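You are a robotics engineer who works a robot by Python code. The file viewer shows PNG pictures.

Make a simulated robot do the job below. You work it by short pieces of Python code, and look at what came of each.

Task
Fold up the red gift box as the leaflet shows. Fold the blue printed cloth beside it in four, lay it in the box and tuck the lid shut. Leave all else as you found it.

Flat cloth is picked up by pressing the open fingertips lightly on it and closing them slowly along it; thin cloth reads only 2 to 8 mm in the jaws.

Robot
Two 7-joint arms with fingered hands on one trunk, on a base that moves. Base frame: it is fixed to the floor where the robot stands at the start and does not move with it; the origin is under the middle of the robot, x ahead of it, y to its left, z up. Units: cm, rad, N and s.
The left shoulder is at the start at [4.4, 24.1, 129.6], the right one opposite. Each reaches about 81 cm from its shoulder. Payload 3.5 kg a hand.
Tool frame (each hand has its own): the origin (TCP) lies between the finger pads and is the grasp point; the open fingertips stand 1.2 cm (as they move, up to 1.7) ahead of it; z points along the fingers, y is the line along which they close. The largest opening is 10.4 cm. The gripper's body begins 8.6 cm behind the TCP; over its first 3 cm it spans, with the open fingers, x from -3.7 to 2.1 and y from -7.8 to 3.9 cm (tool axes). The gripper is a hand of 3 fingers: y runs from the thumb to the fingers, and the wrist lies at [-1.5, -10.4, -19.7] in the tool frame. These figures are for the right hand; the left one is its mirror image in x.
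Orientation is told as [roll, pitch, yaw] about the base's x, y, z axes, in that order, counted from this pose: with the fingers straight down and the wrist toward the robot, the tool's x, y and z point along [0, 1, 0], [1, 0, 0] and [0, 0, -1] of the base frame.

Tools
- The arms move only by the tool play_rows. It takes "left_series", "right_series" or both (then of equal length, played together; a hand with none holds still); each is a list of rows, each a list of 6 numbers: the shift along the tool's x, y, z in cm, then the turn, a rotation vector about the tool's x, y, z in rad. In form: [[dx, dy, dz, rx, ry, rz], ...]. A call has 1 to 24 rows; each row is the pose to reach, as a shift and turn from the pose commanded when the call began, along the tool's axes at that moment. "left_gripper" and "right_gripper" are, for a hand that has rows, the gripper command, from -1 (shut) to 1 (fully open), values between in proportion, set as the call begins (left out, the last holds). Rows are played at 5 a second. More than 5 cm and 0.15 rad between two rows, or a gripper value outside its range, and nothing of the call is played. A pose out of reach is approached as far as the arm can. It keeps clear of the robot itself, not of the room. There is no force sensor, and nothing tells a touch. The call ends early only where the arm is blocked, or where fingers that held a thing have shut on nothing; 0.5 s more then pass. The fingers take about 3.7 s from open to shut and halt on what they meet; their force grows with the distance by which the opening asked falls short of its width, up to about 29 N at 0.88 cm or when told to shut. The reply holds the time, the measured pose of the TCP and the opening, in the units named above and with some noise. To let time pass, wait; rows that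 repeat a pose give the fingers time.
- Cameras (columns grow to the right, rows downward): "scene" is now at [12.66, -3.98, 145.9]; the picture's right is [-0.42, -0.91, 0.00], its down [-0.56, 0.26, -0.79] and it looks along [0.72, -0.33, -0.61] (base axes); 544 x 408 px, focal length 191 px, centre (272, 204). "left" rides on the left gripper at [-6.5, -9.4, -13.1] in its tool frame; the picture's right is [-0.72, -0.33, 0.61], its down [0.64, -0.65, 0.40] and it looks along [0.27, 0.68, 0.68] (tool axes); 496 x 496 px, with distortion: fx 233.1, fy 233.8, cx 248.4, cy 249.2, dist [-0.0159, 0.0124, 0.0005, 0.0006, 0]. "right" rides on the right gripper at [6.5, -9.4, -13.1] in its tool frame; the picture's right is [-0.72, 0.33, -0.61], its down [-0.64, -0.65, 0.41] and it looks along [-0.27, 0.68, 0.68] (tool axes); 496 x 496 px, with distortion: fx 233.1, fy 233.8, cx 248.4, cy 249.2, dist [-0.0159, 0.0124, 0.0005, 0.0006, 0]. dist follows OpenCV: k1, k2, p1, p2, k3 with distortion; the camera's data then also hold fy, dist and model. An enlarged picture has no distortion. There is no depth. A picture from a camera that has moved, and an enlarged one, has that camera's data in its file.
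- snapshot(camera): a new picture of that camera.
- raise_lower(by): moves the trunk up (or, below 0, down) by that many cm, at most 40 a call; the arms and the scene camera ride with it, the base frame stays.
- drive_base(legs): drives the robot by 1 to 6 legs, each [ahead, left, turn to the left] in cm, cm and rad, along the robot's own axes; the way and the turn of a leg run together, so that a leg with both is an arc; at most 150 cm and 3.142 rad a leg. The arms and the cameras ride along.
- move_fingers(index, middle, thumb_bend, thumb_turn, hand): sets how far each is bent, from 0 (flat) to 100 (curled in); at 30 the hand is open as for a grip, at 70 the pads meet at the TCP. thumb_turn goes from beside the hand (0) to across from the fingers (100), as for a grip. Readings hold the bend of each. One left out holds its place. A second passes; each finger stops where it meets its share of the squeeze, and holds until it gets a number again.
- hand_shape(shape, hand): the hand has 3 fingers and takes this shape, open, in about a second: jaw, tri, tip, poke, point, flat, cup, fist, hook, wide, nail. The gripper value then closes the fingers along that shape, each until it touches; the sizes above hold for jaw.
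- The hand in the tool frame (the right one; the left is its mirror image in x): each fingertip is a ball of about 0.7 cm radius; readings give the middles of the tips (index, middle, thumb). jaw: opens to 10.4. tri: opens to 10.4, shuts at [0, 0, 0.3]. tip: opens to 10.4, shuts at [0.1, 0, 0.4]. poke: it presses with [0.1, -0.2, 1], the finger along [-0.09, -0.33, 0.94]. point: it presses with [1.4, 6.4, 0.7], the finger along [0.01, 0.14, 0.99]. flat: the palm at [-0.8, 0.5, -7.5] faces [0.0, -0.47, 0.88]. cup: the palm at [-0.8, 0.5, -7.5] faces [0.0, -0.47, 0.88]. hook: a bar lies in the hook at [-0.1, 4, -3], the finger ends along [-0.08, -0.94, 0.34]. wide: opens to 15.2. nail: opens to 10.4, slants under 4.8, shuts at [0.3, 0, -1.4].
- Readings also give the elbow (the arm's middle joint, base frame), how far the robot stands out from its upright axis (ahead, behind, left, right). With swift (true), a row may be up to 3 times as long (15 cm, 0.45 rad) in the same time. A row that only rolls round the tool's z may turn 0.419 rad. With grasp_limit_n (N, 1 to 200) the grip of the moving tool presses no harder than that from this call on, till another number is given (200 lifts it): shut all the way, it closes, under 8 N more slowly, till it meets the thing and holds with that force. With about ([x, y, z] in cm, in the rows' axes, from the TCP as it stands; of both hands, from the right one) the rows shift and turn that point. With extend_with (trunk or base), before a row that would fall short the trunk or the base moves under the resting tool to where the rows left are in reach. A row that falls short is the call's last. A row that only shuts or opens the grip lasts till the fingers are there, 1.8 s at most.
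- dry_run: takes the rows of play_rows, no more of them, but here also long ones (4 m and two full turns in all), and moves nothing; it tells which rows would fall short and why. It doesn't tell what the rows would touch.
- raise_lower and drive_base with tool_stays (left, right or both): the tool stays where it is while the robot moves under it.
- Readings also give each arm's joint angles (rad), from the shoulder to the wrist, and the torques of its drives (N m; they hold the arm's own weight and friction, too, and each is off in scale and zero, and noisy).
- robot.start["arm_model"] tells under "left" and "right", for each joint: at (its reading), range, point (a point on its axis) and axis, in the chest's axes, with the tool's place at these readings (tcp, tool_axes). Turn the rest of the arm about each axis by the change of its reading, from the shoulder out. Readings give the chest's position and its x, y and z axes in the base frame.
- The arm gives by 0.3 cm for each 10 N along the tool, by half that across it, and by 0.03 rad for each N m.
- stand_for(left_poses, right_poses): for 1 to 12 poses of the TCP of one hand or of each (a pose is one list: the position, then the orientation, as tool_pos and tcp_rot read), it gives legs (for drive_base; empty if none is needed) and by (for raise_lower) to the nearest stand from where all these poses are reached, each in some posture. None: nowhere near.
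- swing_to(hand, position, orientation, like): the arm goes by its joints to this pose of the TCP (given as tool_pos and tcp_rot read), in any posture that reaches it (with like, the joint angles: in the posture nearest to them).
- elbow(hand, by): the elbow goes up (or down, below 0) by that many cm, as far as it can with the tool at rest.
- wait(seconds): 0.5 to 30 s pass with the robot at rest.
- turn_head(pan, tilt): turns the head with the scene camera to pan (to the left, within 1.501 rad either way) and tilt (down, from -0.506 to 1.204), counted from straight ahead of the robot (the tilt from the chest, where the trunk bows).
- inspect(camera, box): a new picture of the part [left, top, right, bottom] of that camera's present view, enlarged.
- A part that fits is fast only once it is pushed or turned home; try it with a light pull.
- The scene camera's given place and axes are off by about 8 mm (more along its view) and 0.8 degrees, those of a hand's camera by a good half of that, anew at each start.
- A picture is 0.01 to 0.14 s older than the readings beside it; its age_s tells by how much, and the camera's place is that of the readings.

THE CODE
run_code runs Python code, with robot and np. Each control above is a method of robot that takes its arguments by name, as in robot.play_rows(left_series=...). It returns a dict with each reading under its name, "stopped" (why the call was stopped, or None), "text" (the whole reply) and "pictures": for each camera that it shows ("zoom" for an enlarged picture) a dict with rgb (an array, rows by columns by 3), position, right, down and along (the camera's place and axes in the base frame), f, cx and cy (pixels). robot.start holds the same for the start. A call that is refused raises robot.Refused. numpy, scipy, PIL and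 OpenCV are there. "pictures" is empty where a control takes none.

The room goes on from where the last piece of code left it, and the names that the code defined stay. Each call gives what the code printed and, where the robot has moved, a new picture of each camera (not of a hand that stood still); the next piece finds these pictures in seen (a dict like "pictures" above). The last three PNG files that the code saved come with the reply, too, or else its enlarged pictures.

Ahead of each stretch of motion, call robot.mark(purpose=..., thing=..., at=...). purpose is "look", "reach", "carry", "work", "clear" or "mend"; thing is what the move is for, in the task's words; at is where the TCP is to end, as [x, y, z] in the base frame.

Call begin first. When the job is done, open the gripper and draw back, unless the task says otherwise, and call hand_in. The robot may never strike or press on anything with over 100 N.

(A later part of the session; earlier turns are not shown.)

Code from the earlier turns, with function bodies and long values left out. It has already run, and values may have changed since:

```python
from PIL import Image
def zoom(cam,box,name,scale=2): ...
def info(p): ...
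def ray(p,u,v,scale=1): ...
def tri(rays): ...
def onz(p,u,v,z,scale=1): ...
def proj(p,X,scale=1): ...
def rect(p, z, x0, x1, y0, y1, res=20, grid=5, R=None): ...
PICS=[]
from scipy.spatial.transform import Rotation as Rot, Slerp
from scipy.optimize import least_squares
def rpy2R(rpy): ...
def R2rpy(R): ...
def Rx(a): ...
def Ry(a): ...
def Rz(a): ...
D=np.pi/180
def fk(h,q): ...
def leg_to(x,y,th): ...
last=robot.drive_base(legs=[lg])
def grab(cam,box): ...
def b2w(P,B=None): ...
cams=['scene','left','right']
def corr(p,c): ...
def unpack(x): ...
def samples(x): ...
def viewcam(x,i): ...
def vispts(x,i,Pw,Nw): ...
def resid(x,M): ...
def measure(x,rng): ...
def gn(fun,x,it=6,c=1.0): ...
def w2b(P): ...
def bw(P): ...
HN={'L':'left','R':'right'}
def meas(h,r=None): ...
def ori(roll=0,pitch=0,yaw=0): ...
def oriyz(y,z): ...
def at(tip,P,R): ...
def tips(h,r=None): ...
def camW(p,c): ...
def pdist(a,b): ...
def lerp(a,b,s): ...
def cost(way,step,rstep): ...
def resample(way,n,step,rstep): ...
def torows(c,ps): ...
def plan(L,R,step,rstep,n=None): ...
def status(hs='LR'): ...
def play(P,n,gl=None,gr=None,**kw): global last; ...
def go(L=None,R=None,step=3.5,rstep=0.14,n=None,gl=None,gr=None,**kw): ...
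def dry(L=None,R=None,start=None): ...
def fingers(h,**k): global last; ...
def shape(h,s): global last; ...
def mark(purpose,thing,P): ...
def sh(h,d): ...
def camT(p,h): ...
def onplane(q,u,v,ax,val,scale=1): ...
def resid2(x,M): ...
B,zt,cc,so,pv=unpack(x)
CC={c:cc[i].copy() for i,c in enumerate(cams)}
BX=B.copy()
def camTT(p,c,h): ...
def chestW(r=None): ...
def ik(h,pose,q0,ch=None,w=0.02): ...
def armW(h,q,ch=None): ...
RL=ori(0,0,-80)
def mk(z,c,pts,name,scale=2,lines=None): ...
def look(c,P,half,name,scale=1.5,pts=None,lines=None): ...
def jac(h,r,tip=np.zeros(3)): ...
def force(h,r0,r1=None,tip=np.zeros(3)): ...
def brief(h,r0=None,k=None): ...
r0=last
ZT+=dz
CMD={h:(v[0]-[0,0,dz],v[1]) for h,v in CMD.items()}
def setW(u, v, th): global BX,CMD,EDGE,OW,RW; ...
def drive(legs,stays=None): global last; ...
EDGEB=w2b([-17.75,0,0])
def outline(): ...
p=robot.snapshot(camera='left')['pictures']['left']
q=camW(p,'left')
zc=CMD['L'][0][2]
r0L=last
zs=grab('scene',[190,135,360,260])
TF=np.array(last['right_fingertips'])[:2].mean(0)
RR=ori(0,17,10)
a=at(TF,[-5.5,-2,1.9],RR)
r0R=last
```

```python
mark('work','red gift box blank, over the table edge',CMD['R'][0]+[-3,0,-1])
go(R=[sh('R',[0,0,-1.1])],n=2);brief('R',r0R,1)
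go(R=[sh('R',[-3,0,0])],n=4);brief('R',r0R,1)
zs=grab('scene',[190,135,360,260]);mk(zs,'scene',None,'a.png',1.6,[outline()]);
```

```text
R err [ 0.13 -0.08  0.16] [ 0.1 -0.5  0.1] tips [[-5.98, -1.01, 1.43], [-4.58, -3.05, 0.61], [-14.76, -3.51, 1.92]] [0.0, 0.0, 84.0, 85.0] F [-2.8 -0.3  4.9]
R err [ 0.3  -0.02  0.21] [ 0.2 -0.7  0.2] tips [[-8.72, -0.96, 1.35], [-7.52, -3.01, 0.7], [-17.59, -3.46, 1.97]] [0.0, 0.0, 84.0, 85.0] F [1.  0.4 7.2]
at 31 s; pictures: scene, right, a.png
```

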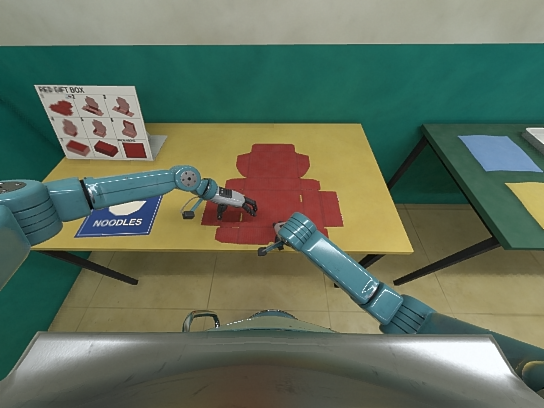

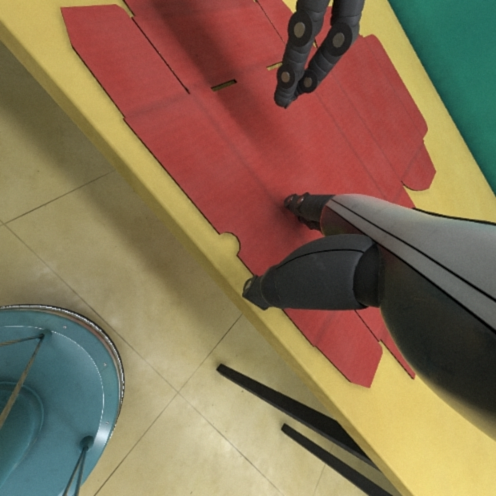

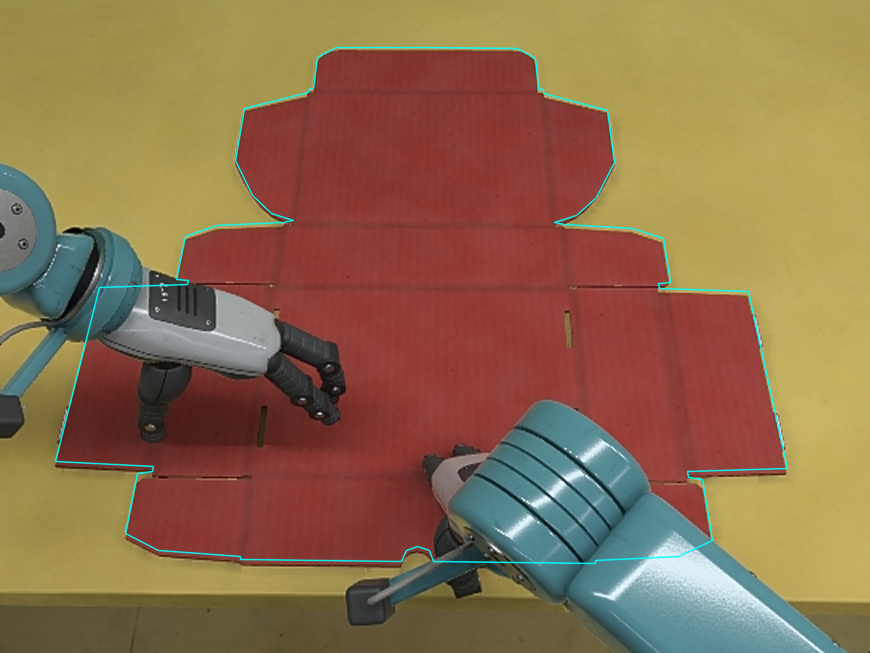

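```python
mark('reach','red gift box blank, far edges of the side panels',[10,-23.5,1])
fingers('L',index=0,middle=0,thumb_bend=80)
MR=np.array([-1.07,10.6,-1.96]);ML=MR*[-1,1,1]
RR=ori(0,17,0);RL=ori(0,17,0)
wl=[at(ML,[3,18,6],ori(0,10,-30)),at(ML,[10.3,23.5,2.5],RL),at(ML,[10.3,23.5,1.2],RL)]
wr=[sh('R',[0.3,0,2]),at(MR,[10.3,-23.5,2.5],RR),at(MR,[10.3,-23.5,1.2],RR)]
r=dry(L=wl,R=wr)
if 'short' not in r['text']:
    go(L=wl,R=wr);brief('L');brief('R');print(last['left_fingertips'],last['right_fingertips'])
```

```text
L [15.0, 3.0, 89.0, 80.0] [[-1.03, 7.81, -0.64], [1.14, 10.22, -1.69], [-0.93, 0.97, -0.49]] None
every row is in reach
left fingertips at the last pose, as now bent (base frame): [[73.3, 0.9, 81.2], [75.4, 3.3, 81.3], [66.4, 0.0, 82.8]]
right fingertips at the last pose, as now bent (base frame): [[81.4, -40.9, 81.7], [82.5, -42.9, 81.0], [72.5, -43.0, 82.4]]
L err [ 0.07 -0.3   0.14] [-0.9 -0.1 -0.2] tips [[9.66, 20.88, 2.07], [10.37, 23.19, 1.27], [0.37, 21.8, 2.59]] [0.0, 0.0, 91.0, 85.0] 
R err [ 0.14 -0.08 -0.05] [0.2 0.4 0.1] tips [[9.55, -21.44, 1.83], [10.43, -23.61, 1.03], [0.48, -22.23, 2.45]] [0.0, 0.0, 84.0, 85.0] 
[[-1.21, 9.72, -2.42], [1.11, 10.61, -1.89], [-0.33, 0.67, -0.23]] [[1.05, 9.54, -2.42], [-1.13, 10.61, -1.93], [0.28, 0.7, -0.3]]
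at 35 s; pictures: scene, right, left
```

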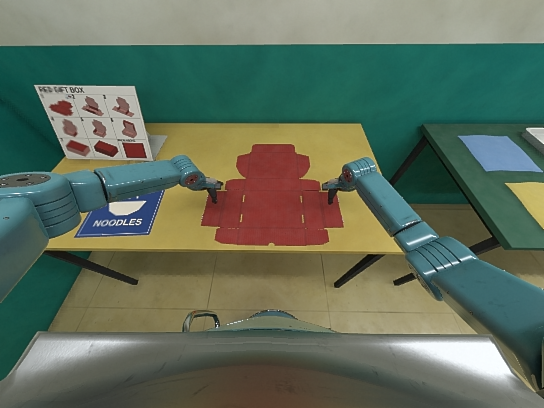

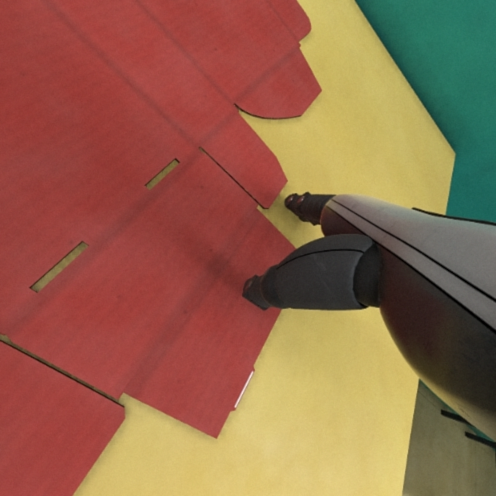

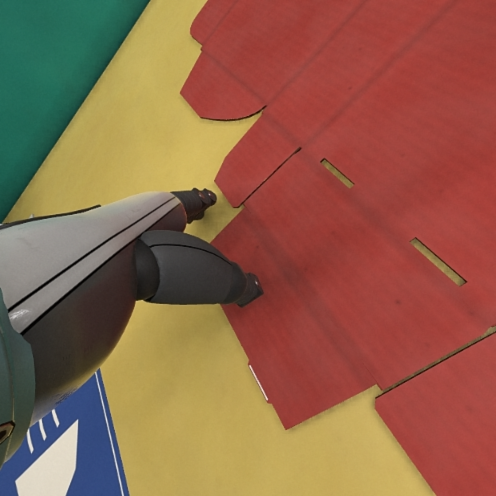

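```python
r=robot.dry_run(left_series=[[0]*6],right_series=[[0]*6]);print(r.keys(),r['text'])
for h in 'LR':
    T=np.array(last[HN[h]+'_fingertips'])
    print(h,w2b(T@CMD[h][1].T+CMD[h][0]).round(2).tolist(),w2b(tips(h)).round(2).tolist())
def sync(hs='LR'):
    for h in hs: CMD[h]=meas(h)
sync()
mark('work','red gift box blank, over the table edge',[-2,-23.5,1])
go(L=[at(ML,[9.6,23.5,0.58],RL)],R=[at(MR,[9.6,-23.5,0.58],RR)],n=2);brief('L');brief('R')
go(L=[sh('L',[-5,0,0])],R=[sh('R',[-5,0,0])],n=5);brief('L');brief('R')
zs=grab('scene',[190,135,360,270]);mk(zs,'scene',None,'a.png',1.6,[outline()-[4.2,0,0]]);
```

```text
dict_keys(['stopped', 'text', 'every row is in reach', 'left fingertips at the last pose, as now bent (base frame)', 'right fingertips at the last pose, as now bent (base frame)', 'pictures']) every row is in reach
left fingertips at the last pose, as now bent (base frame): [[75.3, 1.0, 82.3], [75.6, 3.4, 81.4], [66.0, 0.5, 82.7]]
right fingertips at the last pose, as now bent (base frame): [[81.5, -40.9, 81.8], [82.6, -42.9, 81.0], [72.5, -43.0, 82.4]]
L [[75.07, 1.24, 81.97], [75.4, 3.64, 81.2], [65.74, 0.71, 82.52]] [[75.18, 0.92, 82.14], [75.53, 3.3, 81.34], [65.86, 0.43, 82.66]]
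R [[81.3, -40.9, 82.02], [82.5, -42.92, 81.24], [72.45, -43.02, 82.58]] [[81.44, -40.93, 81.9], [82.64, -42.95, 81.1], [72.6, -43.08, 82.52]]
L err [ 0.09  0.06 -0.  ] [ 0.  -0.2  0.2] tips [[8.99, 21.32, 1.31], [9.68, 23.64, 0.55], [-0.31, 22.16, 1.83]] [0.0, 0.0, 88.0, 85.0] 
R err [-0.05  0.04 -0.06] [-0.3 -0.3  0. ] tips [[8.71, -21.2, 1.33], [9.69, -23.52, 0.55], [-0.4, -22.11, 1.83]] [0.0, 0.0, 84.0, 85.0] 
L err [0.04 0.05 0.01] [ 0.  -0.3  0.2] tips [[3.94, 21.31, 1.33], [4.57, 23.67, 0.65], [-5.52, 22.22, 1.87]] [0.0, 1.0, 84.0, 85.0] 
R err [-0.07 -0.02 -0.02] [-0.3 -0.4  0. ] tips [[3.69, -21.25, 1.38], [4.52, -23.55, 0.58], [-5.43, -22.17, 1.87]] [0.0, 0.0, 84.0, 85.0]
at 38 s; pictures: scene, right, left, a.png
```

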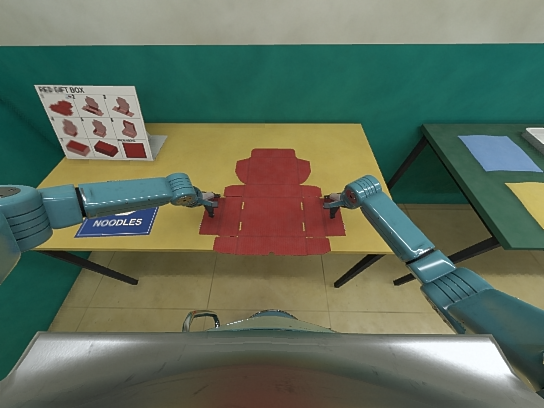

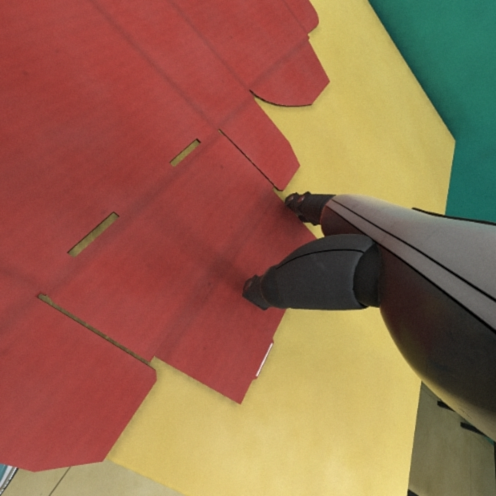

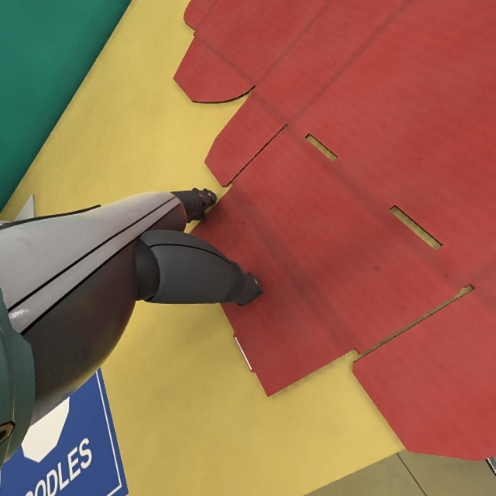

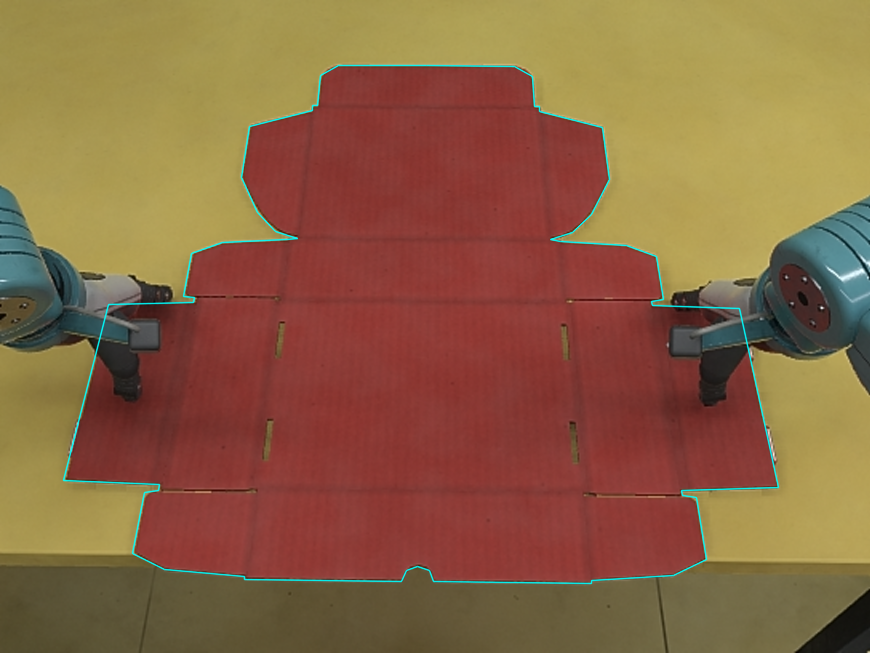

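```python
go(L=[sh('L',[-6.4,0,0])],R=[sh('R',[-6.4,0,0])],n=5)
setW(-10.6,0,0)
zs=grab('scene',[180,140,370,290]);mk(zs,'scene',None,'a.png',1.6,[outline()]);
print(bw(EDGEB),chestW()[0])
```

```text
[-7.15 -0.    0.  ] [-40.864  -0.555  49.591]
at 39 s; pictures: scene, right, left, a.png
```

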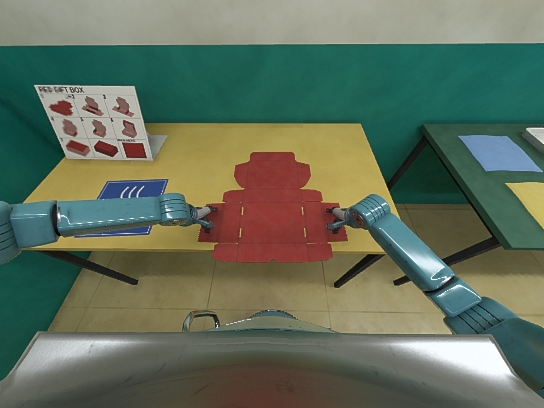

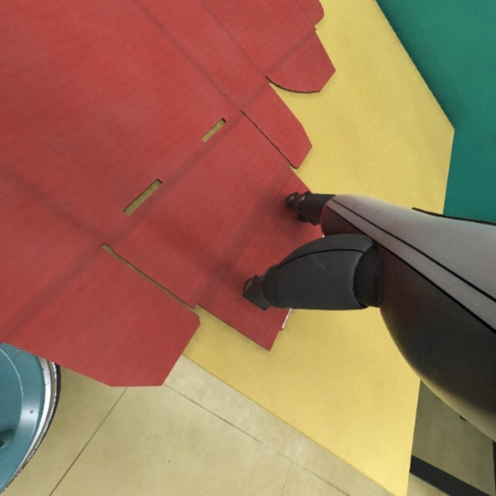

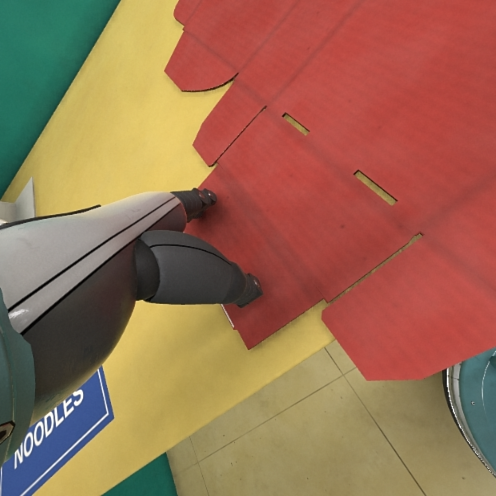

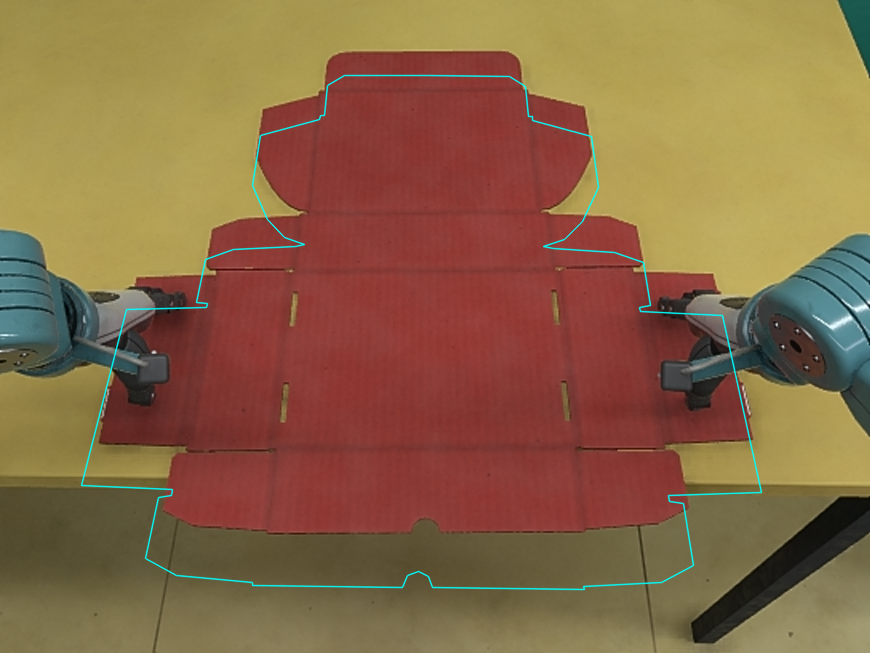

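```python
def fitflat(views,g):
    global PICS
    keep=PICS;PICS=[(c,p,None) for c,p in views]
    o=w2b([g[0],g[1],0]);b=np.array([o[0],o[1],BX[2]+g[2]])
    mkx=lambda b:np.r_[b,ZT,np.concatenate([CC[c] for c in cams]),so.ravel(),np.zeros(6*len(PICS))]
    for rng in (1.2,0.6):
        M=measure(mkx(b),rng);n=sum(len(m[0]) for m in M if m is not None)
        b,rr,J=gn(lambda b:resid(mkx(b),M)[:n],b,3)
    PICS=keep;w=bw([b[0],b[1],ZT]);print(n,rr.std());return w[0],w[1],b[2]-BX[2]
g=fitflat([('scene',zs),('left',grab('left',[150,20,496,400])),('right',grab('right',[0,20,340,400]))],(3.9,0,0));print(g)
setW(*g);print(bw(EDGEB),chestW()[0]);status()
```

```text
300 0.5532058650267023
(np.float64(3.9788030058881407), np.float64(-0.3095041191791828), np.float64(0.01662579593336508))
[-11.122   0.494   0.   ] [-44.84    0.5    49.591]
L p [-5.42 22.9   1.82] rpy [-0. 17. -1.] err [0.09 0.06 0.02] [-0.  -0.5  0.3] w 7.96 [0.0, 0.0, 88.0, 85.0] 
   tips [[4.57, 21.58, 1.38], [5.5, 23.86, 0.78], [-4.89, 22.62, 1.77]] q [1.12, 0.82, -1.78, 1.74, 0.69, -0.95, 1.29]
R p [ -6.16 -22.     1.85] rpy [-0. 16. -1.] err [0.09 0.02 0.05] [-0.3 -0.7  0. ] w 7.8 [0.0, 1.0, 84.0, 85.0] 
   tips [[3.89, -20.98, 1.51], [4.43, -23.29, 0.79], [-5.4, -21.73, 1.94]] q [0.27, 0.51, -0.54, 1.76, 0.34, -1.37, 0.59]
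at 39 s; pictures: 099_zoom.png, 100_zoom.png
```

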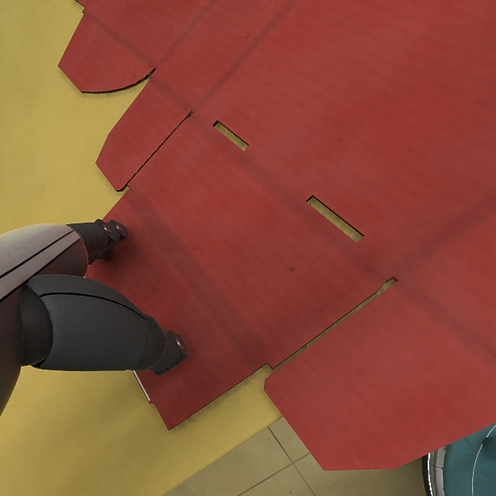

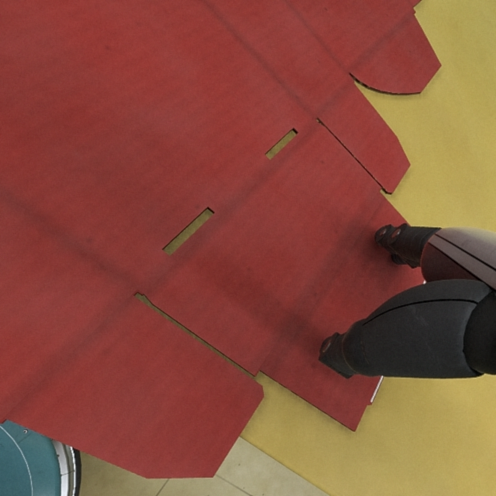

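```python
TT=np.array([0.45,0.75,-0.3]);TTL=TT*[-1,1,1]
RL=ori(0,12.5,-88);RR=ori(0,-18,12)
def fw(th,r=5.3,off=0.88,v=-7):
    t=th*D;return np.array([-8.7-r*np.cos(t)-off*np.sin(t),v,0.13+r*np.sin(t)-off*np.cos(t)])
wl=[sh('L',[0,0,2]),at(ML,[2.5,8,4],ori(0,14,-55)),at(ML,[1.5,0.5,2.2],RL),at(ML,[1.5,0.5,1.3],RL)]
wr=[sh('R',[0,0,2]),at(TT,[-14,-13,4],ori(0,-5,8)),at(TT,[-17.5,-7,1.5],RR),at(TT,[-17,-7,-1.5],RR)]
r=dry(L=wl,R=wr)
if 'short' not in r['text']:
    mark('reach','front wall of the red gift box',wr[-1][0])
    go(L=wl,R=wr);r0=last;brief('L');brief('R')
    go(L=[at(ML,[1.5,0.5,0.35],RL)],R=[at(TT,[-14.4,-7,-2.0],RR)],n=3);brief('L',r0);brief('R',r0,2)
    mark('work','front wall of the red gift box',fw(60))
    go(R=[at(TT,fw(t),RR) for t in range(10,61,10)],step=1.0);brief('L',r0);brief('R',r0,2)
```

```text
every row is in reach
left fingertips at the last pose, as now bent (base frame): [[61.4, -21.4, 82.0], [63.8, -21.7, 81.3], [60.5, -12.0, 81.8]]
right fingertips at the last pose, as now bent (base frame): [[53.6, -28.6, 83.3], [55.4, -30.4, 82.9], [46.7, -32.4, 78.3]]
L err [ 0.07  0.04 -0.02] [-0.1  0.1 -0.2] tips [[-0.77, 1.22, 1.93], [1.66, 0.55, 1.27], [-0.13, 10.72, 1.64]] [0.0, 0.0, 86.0, 86.0] 
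R err [-0.05  0.   -0.2 ] [-0.3 -0.5  0. ] tips [[-9.56, -4.61, 3.21], [-8.08, -6.58, 2.92], [-17.07, -7.17, -1.72]] [0.0, 0.0, 84.0, 85.0] 
L err [ 0.04 -0.26  0.34] [-0.6 -0.1 -0.1] tips [[-0.79, 0.92, 1.43], [1.55, 0.24, 0.92], [-0.23, 10.37, 1.32]] [0.0, 0.0, 90.0, 85.0] F [-1.5 -1.9  5.9]
R err [-0.04 -0.01 -0.21] [-0.2 -0.3  0. ] tips [[-6.93, -4.64, 2.68], [-5.45, -6.61, 2.39], [-14.45, -7.19, -2.23]] [0.0, 0.0, 84.0, 85.0] F [-4.3 -1.6  2.7]
L err [ 0.2  -0.1   0.32] [-0.1 -0.3 -0. ] tips [[-0.61, 1.08, 1.33], [1.72, 0.03, 0.86], [0.27, 11.48, 1.27]] [0.0, 0.0, 77.0, 87.0] F [0.5 0.6 6.2]
R err [-0.11 -0.01 -0.11] [-0.2 -0.3  0. ] tips [[-4.72, -4.64, 9.06], [-3.24, -6.61, 8.77], [-15.36, -6.91, 2.1]] [0.0, 0.0, 32.0, 96.0] F [-5.  -1.9  3.3]
at 45 s; pictures: scene, right, left
```

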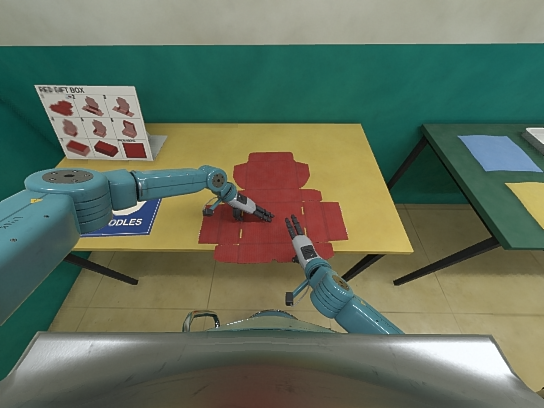

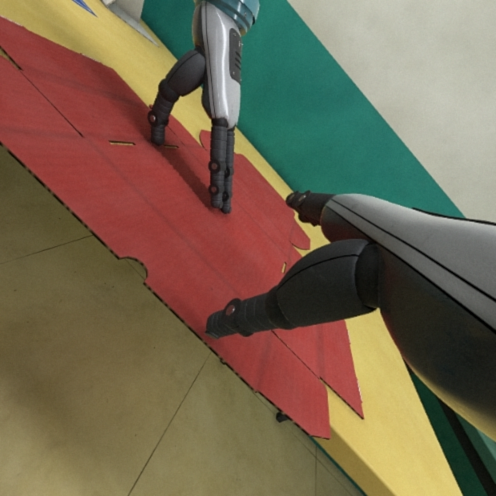

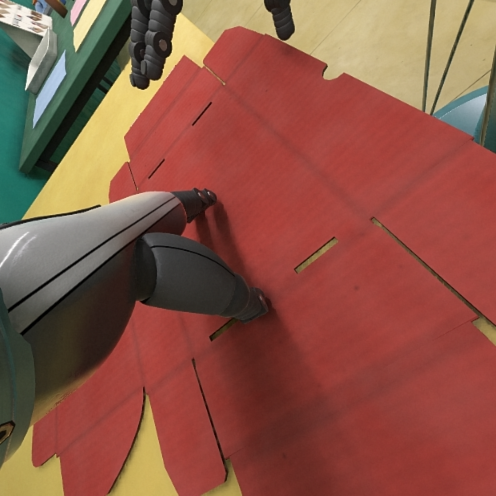

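```python
zs=grab('scene',[180,140,370,290]);mk(zs,'scene',None,'a.png',1.4,[outline()]);
p=robot.snapshot(camera='right')
print(p['text'][:1500])
mk(p['pictures']['right'],'right',tips('R'),'b.png',1.5,[outline()[:8],outline()[-8:]]);
```

```text
taken
at 45 s; pictures: a.png, b.png
```

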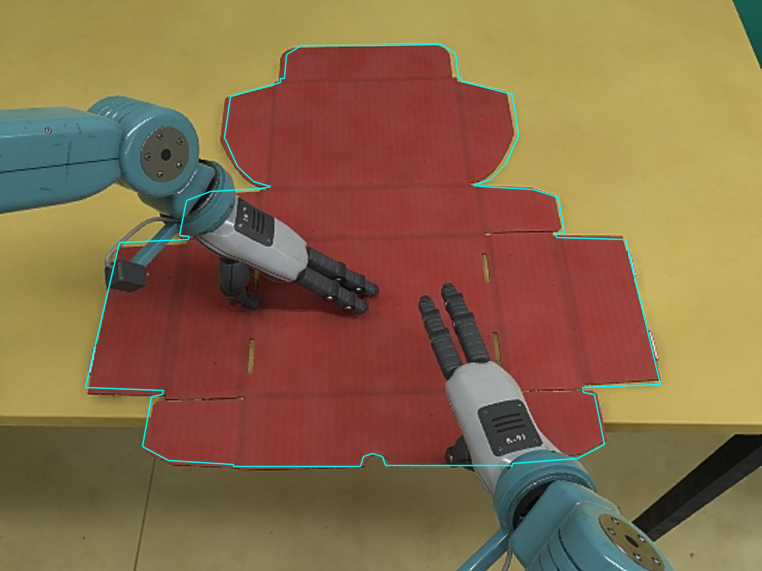

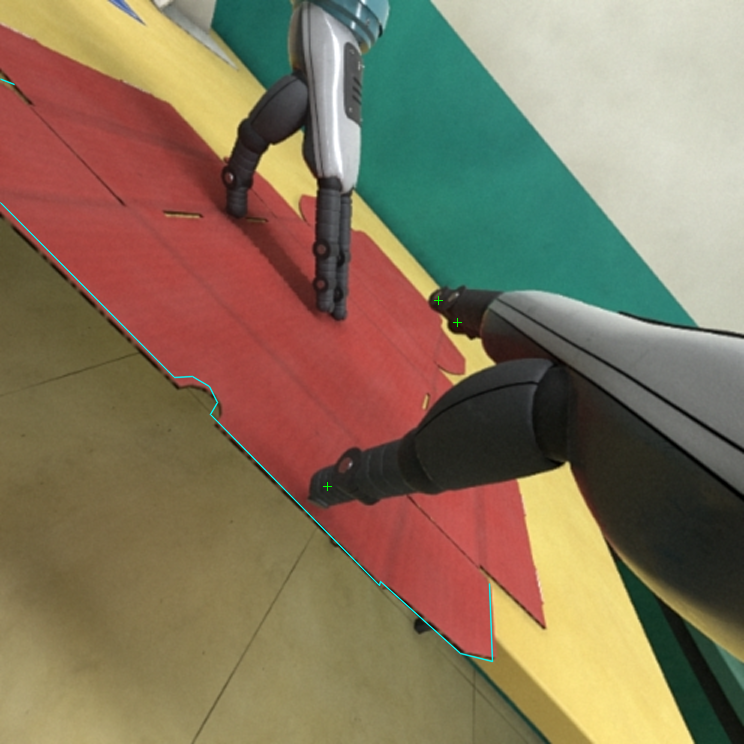

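```python
mark('mend','front wall of the red gift box',[-17,-7,-1.5])
go(R=[at(TT,[-17.3,-7,1.0],RR)],step=3)
fingers('R',thumb_bend=72)
go(R=[at(TT,[-17,-7,-1.8],RR)],n=3);brief('R');print(last['right_fingertips'])
```

```text
R [0.0, 0.0, 33.0, 100.0] [[1.18, 9.73, -2.49], [-1.05, 10.62, -1.88], [0.54, -1.69, 0.65]] None
R err [-0.12 -0.04 -0.16] [-0.2 -0.3  0. ] tips [[-9.61, -4.67, 2.93], [-8.13, -6.64, 2.64], [-19.23, -7.49, -3.66]] [0.0, 0.0, 33.0, 100.0] 
[[1.18, 9.73, -2.49], [-1.05, 10.62, -1.88], [0.46, -1.83, 0.64]]
at 49 s; pictures: scene, right
```

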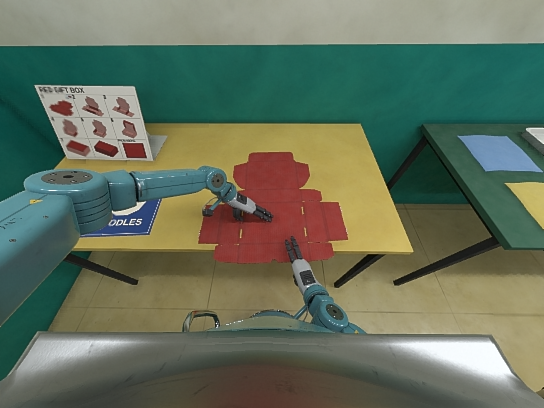

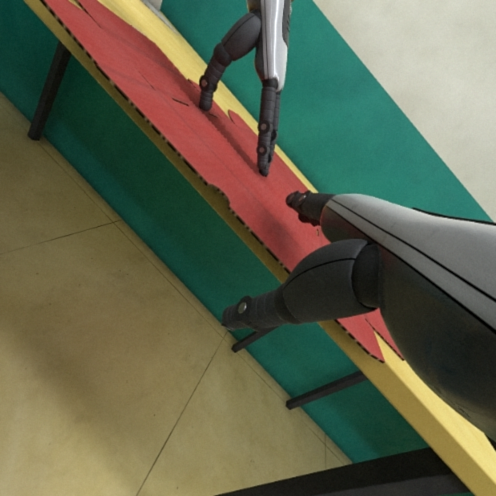

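```python
RR=ori(0,-42,32);TJ=np.array([0,-3.25,0.45])
w1=[at(TJ,[-20,-8,0.0],RR)]
w2=[at(TJ,[-17.5,-7.5,-1.4],RR),at(TJ,[-14.6,-7,-1.9],RR)]
r=dry(R=w1+w2)
if 'short' not in r['text']:
    go(R=w1,step=3)
    shape('R','jaw')
    go(R=w2[:1],gr=-0.04,n=8);brief('R');print(last['right_fingertips'],last['right_gripper_width'])
```

```text
every row is in reach
right fingertips at the last pose, as now bent (base frame): [[53.9, -25.8, 88.8], [56.2, -26.8, 89.0], [49.6, -30.7, 78.8]]
R [32.0, 31.0, 34.0, 98.0] [[0.63, 5.64, 0.28], [-1.06, 5.88, 0.3], [0.06, -5.57, 0.29]] None
R err [ 0.02  0.04 -0.17] [-0.2 -0.1  0. ] tips [[-13.88, -4.5, 2.71], [-12.86, -5.9, 2.8], [-17.54, -7.6, -1.41]] [51.0, 51.0, 51.0, 100.0] 
[[0.6, 3.05, 0.36], [-1.13, 3.19, 0.38], [-0.07, -3.24, 0.25]] 4.96
at 53 s; pictures: scene, right
```

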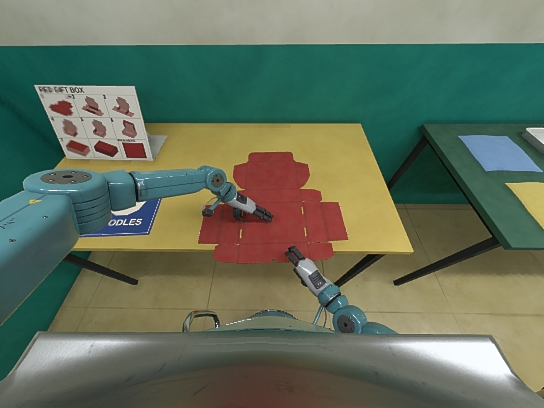

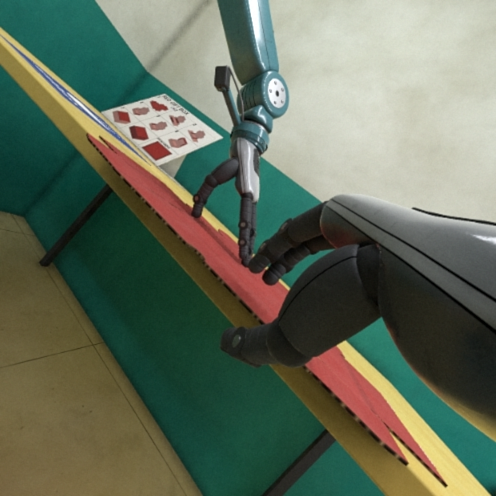

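```python
TJ=np.array([-0.05,-3.24,0.3]);r0=last
mark('work','front wall of the red gift box',fw(45))
go(R=[at(TJ,[-14.3,-7,-1.6],RR)],n=2);r0=last
go(R=[at(TJ,fw(t,5.0),RR) for t in range(5,46,10)],step=1.0);brief('L',r0);brief('R',r0,2)
qa=look('left',[-12,-5,2],9,'a.png',1.3,pts=tips('R'))
```

```text
L err [ 0.34 -0.2   0.59] [-1.2 -0.6  0.4] tips [[-0.41, 0.98, 1.78], [1.97, 0.06, 1.43], [0.25, 11.52, 1.45]] [0.0, 0.0, 77.0, 86.0] F [1.  2.6 5.6]
R err [-0.15  0.   -0.16] [-0.3 -0.2  0. ] tips [[-9.36, -3.94, 7.04], [-8.35, -5.35, 7.13], [-13.21, -7.15, 2.75]] [51.0, 51.0, 49.0, 100.0] F [-4.3 -4.1 -3.1]
at 56 s; pictures: scene, right, a.png
```

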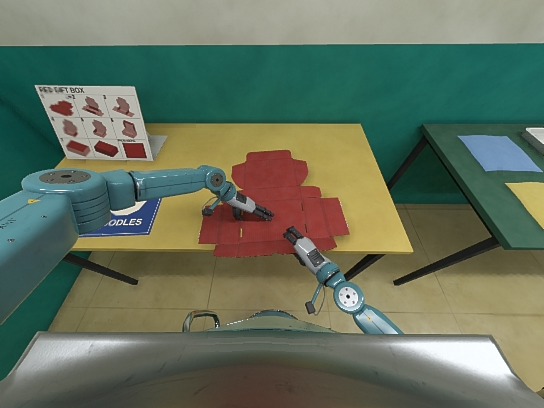

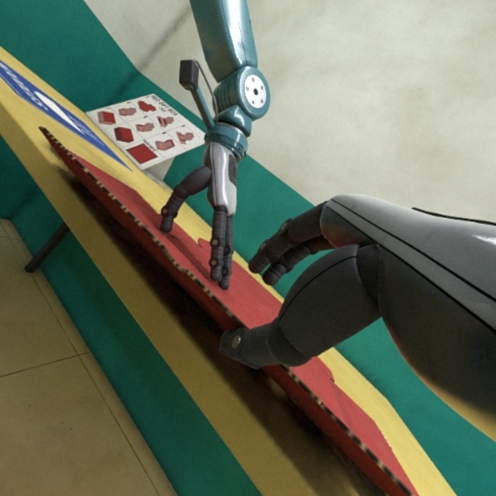

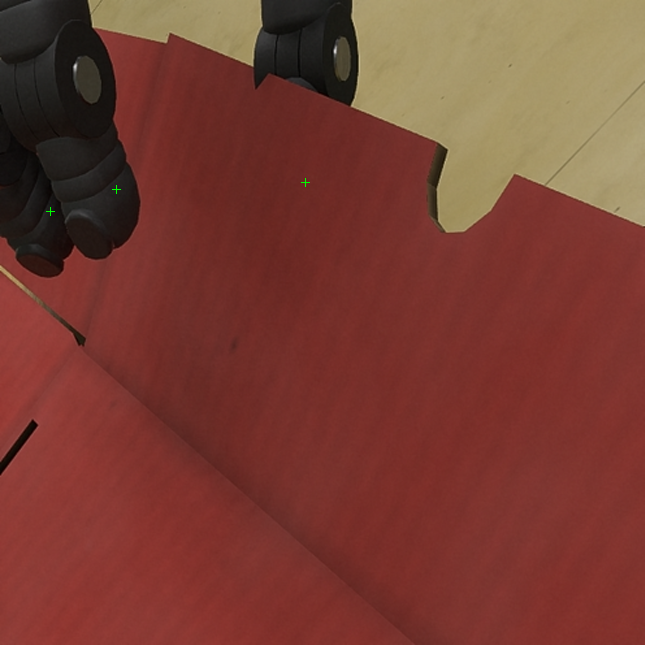

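```python
lib2='''
def _mir(P,su,sv): return [(a*su,b*sv) for a,b in P]
PAN={}
PAN['base']=(None,None,None,[(-8.7,-12.32),(-8.7,12.32),(8.7,12.32),(8.7,-12.32)])
PAN['F']=('base',(-8.7,0),(0,1),[(-8.7,-12.1),(-15.5,-12.1),(-15.5,-1.1),(-14.4,0),(-15.5,1.1),(-15.5,12.1),(-8.7,12.1)])
PAN['B']=('base',(8.7,0),(0,-1),[(8.7,-12.1),(15.5,-12.1),(15.5,12.1),(8.7,12.1)])
for s,sv in (('L',1),('R',-1)):
    ear=[(9,11.95),(9,20.0),(9.4,20.3),(13.7,20.3),(14.9,17.8),(15.3,11.95)]
    PAN['eF'+s]=('F',(0,11.95*sv),(sv,0),_mir(ear,-1,sv))
    PAN['eB'+s]=('B',(0,11.95*sv),(sv,0),_mir(ear,1,sv))
    PAN['o'+s]=('base',(0,12.32*sv),(sv,0),_mir([(-8.82,12.32),(-8.82,19.08),(8.82,19.08),(8.82,12.32)],1,sv))
    PAN['s'+s]=('o'+s,(0,19.08*sv),(sv,0),_mir([(-8.4,19.08),(-8.4,19.88),(8.4,19.88),(8.4,19.08)],1,sv))
    PAN['i'+s]=('s'+s,(0,19.88*sv),(sv,0),_mir([(-8.4,19.88),(-8.1,26.5),(8.1,26.5),(8.4,19.88)],1,sv))
PAN['lid']=('B',(15.5,0),(0,-1),[(15.5,-11.18),(32.55,-11.18),(32.55,11.18),(15.5,11.18)])
PAN['T']=('lid',(32.55,0),(0,-1),[(32.55,-10.75),(37,-10.75),(38.15,-10.3),(38.6,-9),(38.6,9),(38.15,10.3),(37,10.75),(32.55,10.75)])
for s,sv in (('L',1),('R',-1)):
    PAN['d'+s]=('lid',(0,11.18*sv),(sv,0),_mir([(15.7,11.18),(16.3,13.0),(18.5,15.1),(22.8,17.1),(29.6,17.1),(31.9,11.18)],1,sv))
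def frames(S):
    g=lambda k:S.get(k,0.)
    T={'base':(Rz(g('yaw')*D)@Ry(g('pitch')*D)@Rx(g('roll')*D),np.array([g('u'),g('v'),g('z')+0.135]))}
    for k,(par,pt,ax,_) in PAN.items():
        if par is None: continue
        R,t=T[par];p=np.array([*pt,0.]);Ri=Rot.from_rotvec(np.array([*ax,0.])*g(k)*D).as_matrix()
        T[k]=(R@Ri,R@(p-Ri@p)+t)
    return T
def ppt(S,k,u,v,n=0.):
    R,t=frames(S)[k];return R@np.array([u,v,n])+t
def wires(S,keys=None):
    T=frames(S);out=[]
    for k,(_,_,_,poly) in PAN.items():
        if keys and k not in keys: continue
        P=np.array(poly+[poly[0]],float);P=np.vstack([np.linspace(a,b,4) for a,b in zip(P[:-1],P[1:])])
        out.append(np.c_[P,np.zeros(len(P))]@T[k][0].T+T[k][1])
    if not keys or 'base' in keys:
        for su in (1,-1):
            for sv in (1,-1):
                P=np.array(_mir([(2.8,11.5),(6.35,11.5),(6.35,11.95),(2.8,11.95),(2.8,11.5)],su,sv));out.append(np.c_[P,np.full(5,.135)]@T['base'][0].T+T['base'][1])
    return out
def fitpts(S,free,obs):
    # obs: (camera, scale, (px,py), panel, u, v)
    def f(x):
        s=dict(S);s.update(zip(free,x))
        return np.concatenate([(proj(q,ppt(s,k,u,v),sc)[0]-np.array(uv))/sc/q['f']*np.linalg.norm(ppt(s,k,u,v)-q['position']) for q,sc,uv,k,u,v in obs]+[1e-3*(x-x0)])
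    x0=np.array([S.get(k,0.) for k in free]);r=least_squares(f,x0);s=dict(S);s.update(zip(free,r.x))
    print({k:round(float(s[k]),1) for k in free},'res',r.fun[:2*len(obs)].round(2));return s
'''
exec(lib2);open('lib2.py','w').write(lib2)
S=dict(F=30,yaw=5,pitch=4,z=.6)
zs=grab('scene',[180,140,370,290]);qs=mk(zs,'scene',None,'a.png',2,wires(S))
pl=robot.snapshot(camera='left')['pictures']['left'];ql=mk(pl,'left',None,'b.png',1.8,wires(S,['base','F','eFL','eFR','oL','oR']))
```

```text
at 56 s; pictures: a.png, b.png
```

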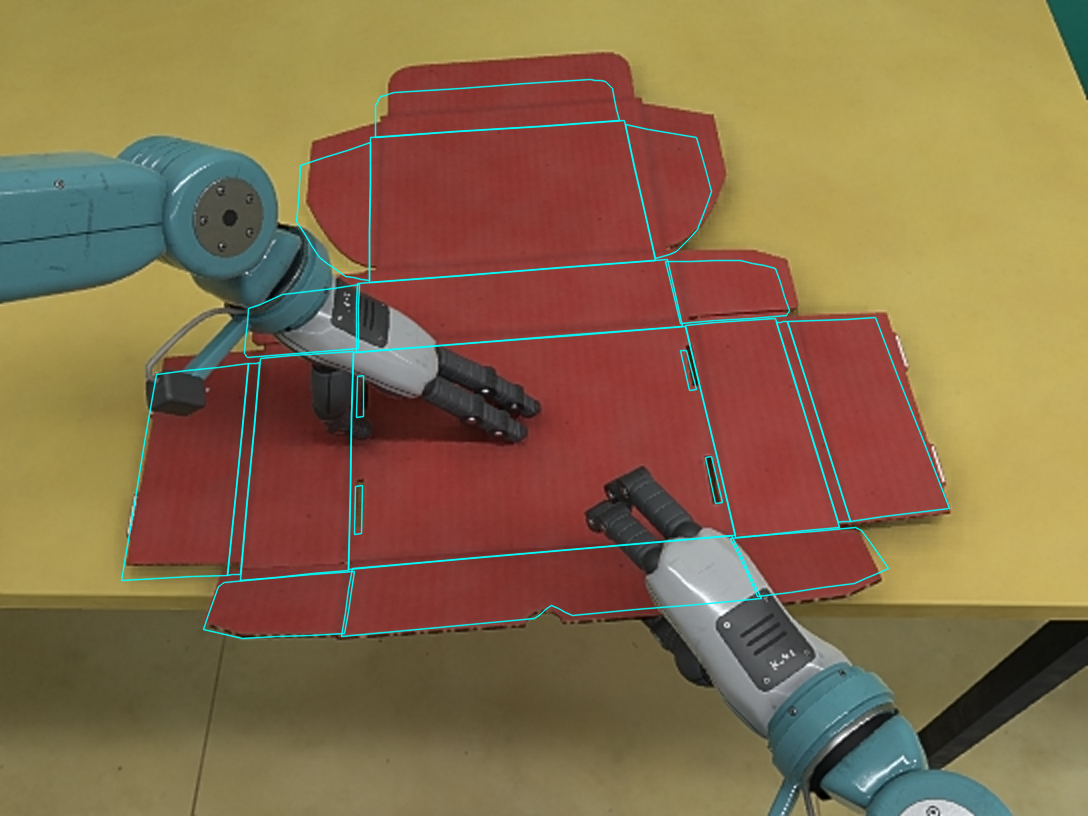

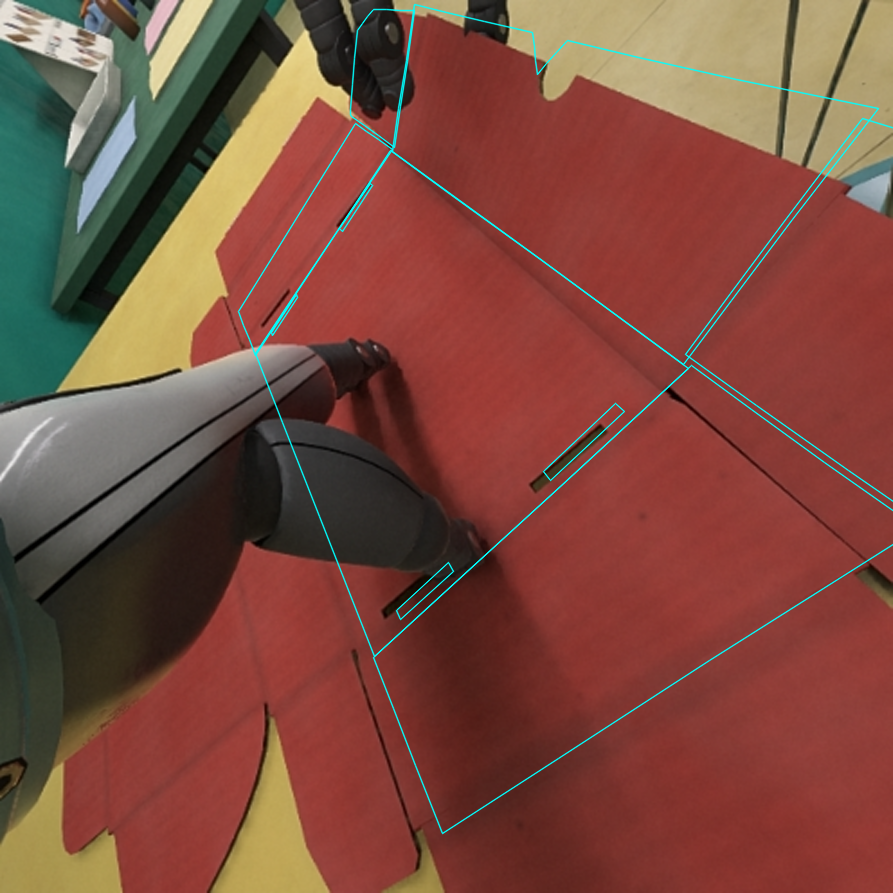

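```python
obs=[(qs,2,(886,313),'iR',8.1,-26.5),(qs,2,(950,513),'iR',-8.1,-26.5),(qs,2,(127,565),'iL',-8.1,26.5),(qs,2,(164,358),'iL',8.1,26.5),(qs,2,(714,115),'dR',29.6,-17.1),(qs,2,(313,142),'dL',29.6,17.1),(qs,2,(343,636),'F',-15.5,12.1),(qs,2,(535,619),'F',-15.5,1.1),
(ql,1.8,(428,15),'F',-15.5,-12.1),(ql,1.8,(849,186),'F',-15.5,12.1),(ql,1.8,(668,391),'base',-8.8,12.1),(ql,1.8,(318,98),'iR',-8.1,-26.5),(ql,1.8,(216,252),'iR',8.1,-26.5),(ql,1.8,(354,651),'base',8.8,12.1)]
S=fitpts(S,['u','v','z','yaw','pitch','roll','F','B','oL','oR'],obs)
```

```text
{'u': 0.5, 'v': -0.3, 'z': 0.4, 'yaw': 3.1, 'pitch': 1.1, 'roll': -1.6, 'F': 28.6, 'B': 1.9, 'oL': 2.6, 'oR': 1.1} res [ 0.18 -0.12  0.2  -0.12  0.1  -0.04  0.11 -0.08  0.04  0.02 -0.04 -0.
 -0.16 -0.07 -0.38  0.19 -0.05  0.05  0.05 -0.12  0.03 -0.03  0.11  0.1
 -0.06  0.09  0.13 -0.06]
at 56 s; pictures: none, as the robot has not moved
```

```python
mark('mend','base of the red gift box',[3,0.7,1.3])
RL=ori(0,0,-88)
go(R=[at(TJ,fw(12,5.0),RR)],step=1.5)
go(L=[sh('L',[0,0,2.5]),(np.array([2.5,3.5,3.5]),RL)],step=3)
sync('L');shape('L','jaw')
zs=grab('scene',[180,140,370,290]);qs=mk(zs,'scene',None,'a.png',2,wires(dict(F=10,yaw=3,u=.5)))
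status()
```

```text
L [32.0, 30.0, 32.0, 98.0] [[-0.58, 5.6, 0.31], [1.07, 5.88, 0.39], [0.09, -5.95, 0.24]] None
L p [2.6  3.57 3.45] rpy [  1.   0. -88.] err [0.01 0.05 0.01] [ 0.  -0.2  0.1] w 10.08 [32.0, 30.0, 32.0, 98.0] 
   tips [[2.21, -2.05, 3.12], [3.86, -2.27, 3.06], [2.49, 9.52, 3.22]] q [1.16, 0.26, -1.66, 0.95, 1.94, -0.75, -1.16]
R p [-11.94  -5.76   2.59] rpy [ -0. -42.  32.] err [-0.01  0.03 -0.11] [-0.2 -0.1  0.1] w 4.96 [51.0, 51.0, 50.0, 100.0] 
   tips [[-10.14, -3.91, 4.36], [-9.12, -5.31, 4.45], [-13.88, -6.95, 0.27]] q [-0.14, 0.5, -0.78, 1.73, -1.87, -0.29, 2.13]
at 59 s; pictures: scene, right, left, a.png
```

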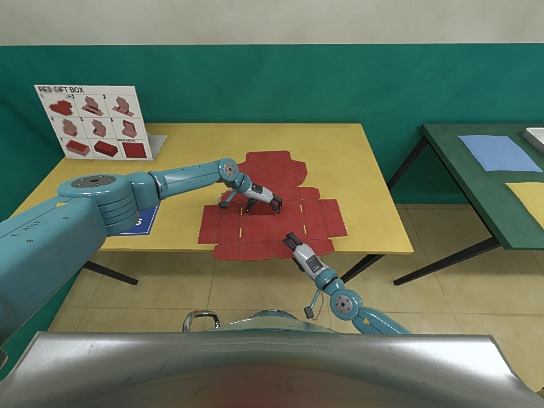

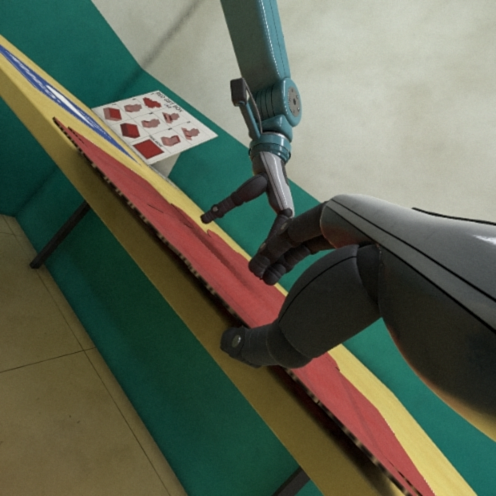

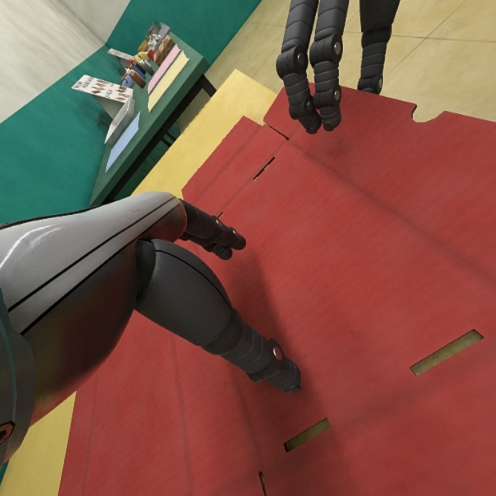

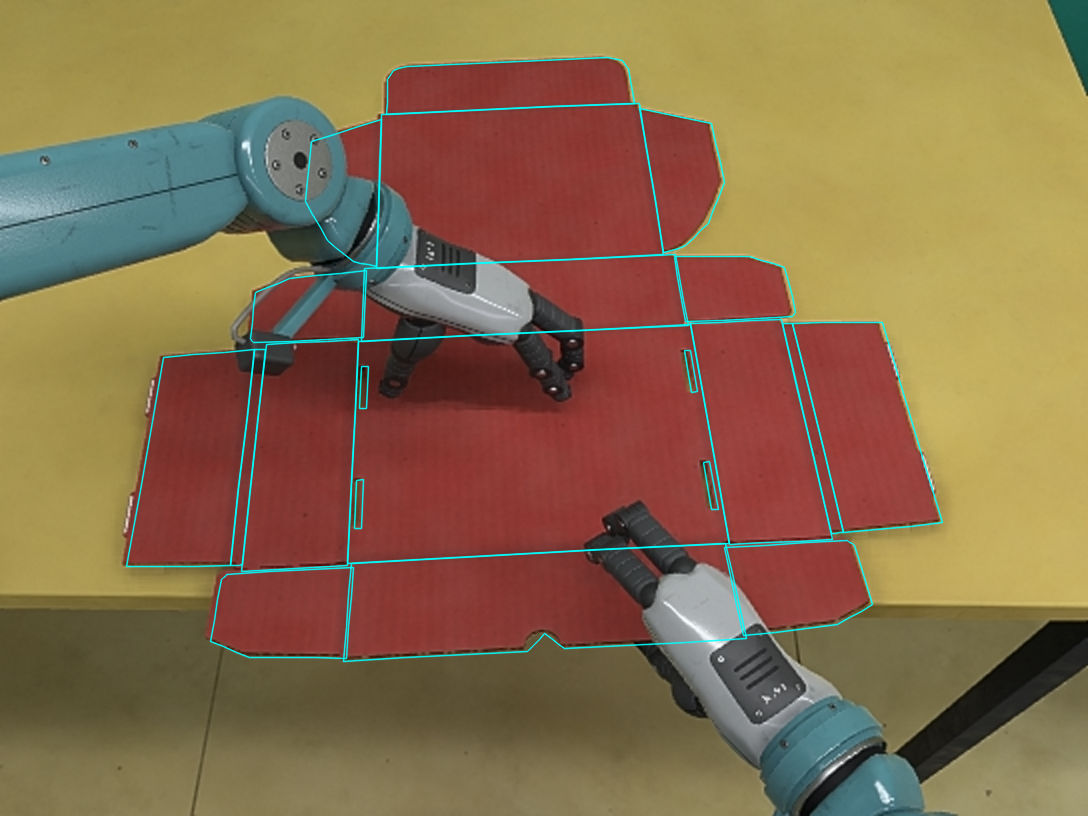

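```python
setW(0.5,0,3*D)
RL=ori(0,0,-90)
go(L=[(np.array([2.5,0.5,2.2]),RL)],R=[at(TJ,fw(12,5.0,v=-5),ori(0,-42,30))],n=2);r0=last
go(L=[(np.array([2.5,0.5,0.55]),RL)],n=2);brief('L',r0)
mark('work','front wall of the red gift box',fw(90))
def Rf(t): return ori(0,np.interp(t,[0,50,140],[-42,-42,-25]),np.interp(t,[0,50,140],[30,30,5]))
go(R=[at(TJ,fw(t,5.0,v=-5),Rf(t)) for t in range(20,91,10)],step=1.0);brief('L',r0);brief('R',r0,2)
zs=grab('scene',[180,140,370,290]);qs=mk(zs,'scene',None,'a.png',1.6,wires(dict(F=90)))
```

```text
L err [ 0.11 -0.08  0.64] [-1.2 -0.2  0.3] tips [[2.03, -4.95, 0.8], [3.61, -5.5, 1.03], [2.62, 6.33, 0.95]] [32.0, 31.0, 13.0, 98.0] F [-1.   3.4 14.4]
L err [ 0.33 -0.15  0.63] [-1.2 -0.4  0.8] tips [[2.3, -5.37, 1.01], [4.07, -5.79, 1.01], [2.79, 6.26, 0.82]] [30.0, 29.0, 14.0, 97.0] F [ 4.5  0.8 13.2]
R err [-0.3   0.02 -0.13] [-0.1 -0.1 -0.1] tips [[-5.15, -2.67, 8.51], [-4.47, -4.27, 8.58], [-9.82, -4.93, 4.97]] [51.0, 51.0, 51.0, 100.0] F [-14.   -7.6   1.5]
at 64 s; pictures: scene, right, left, a.png
```

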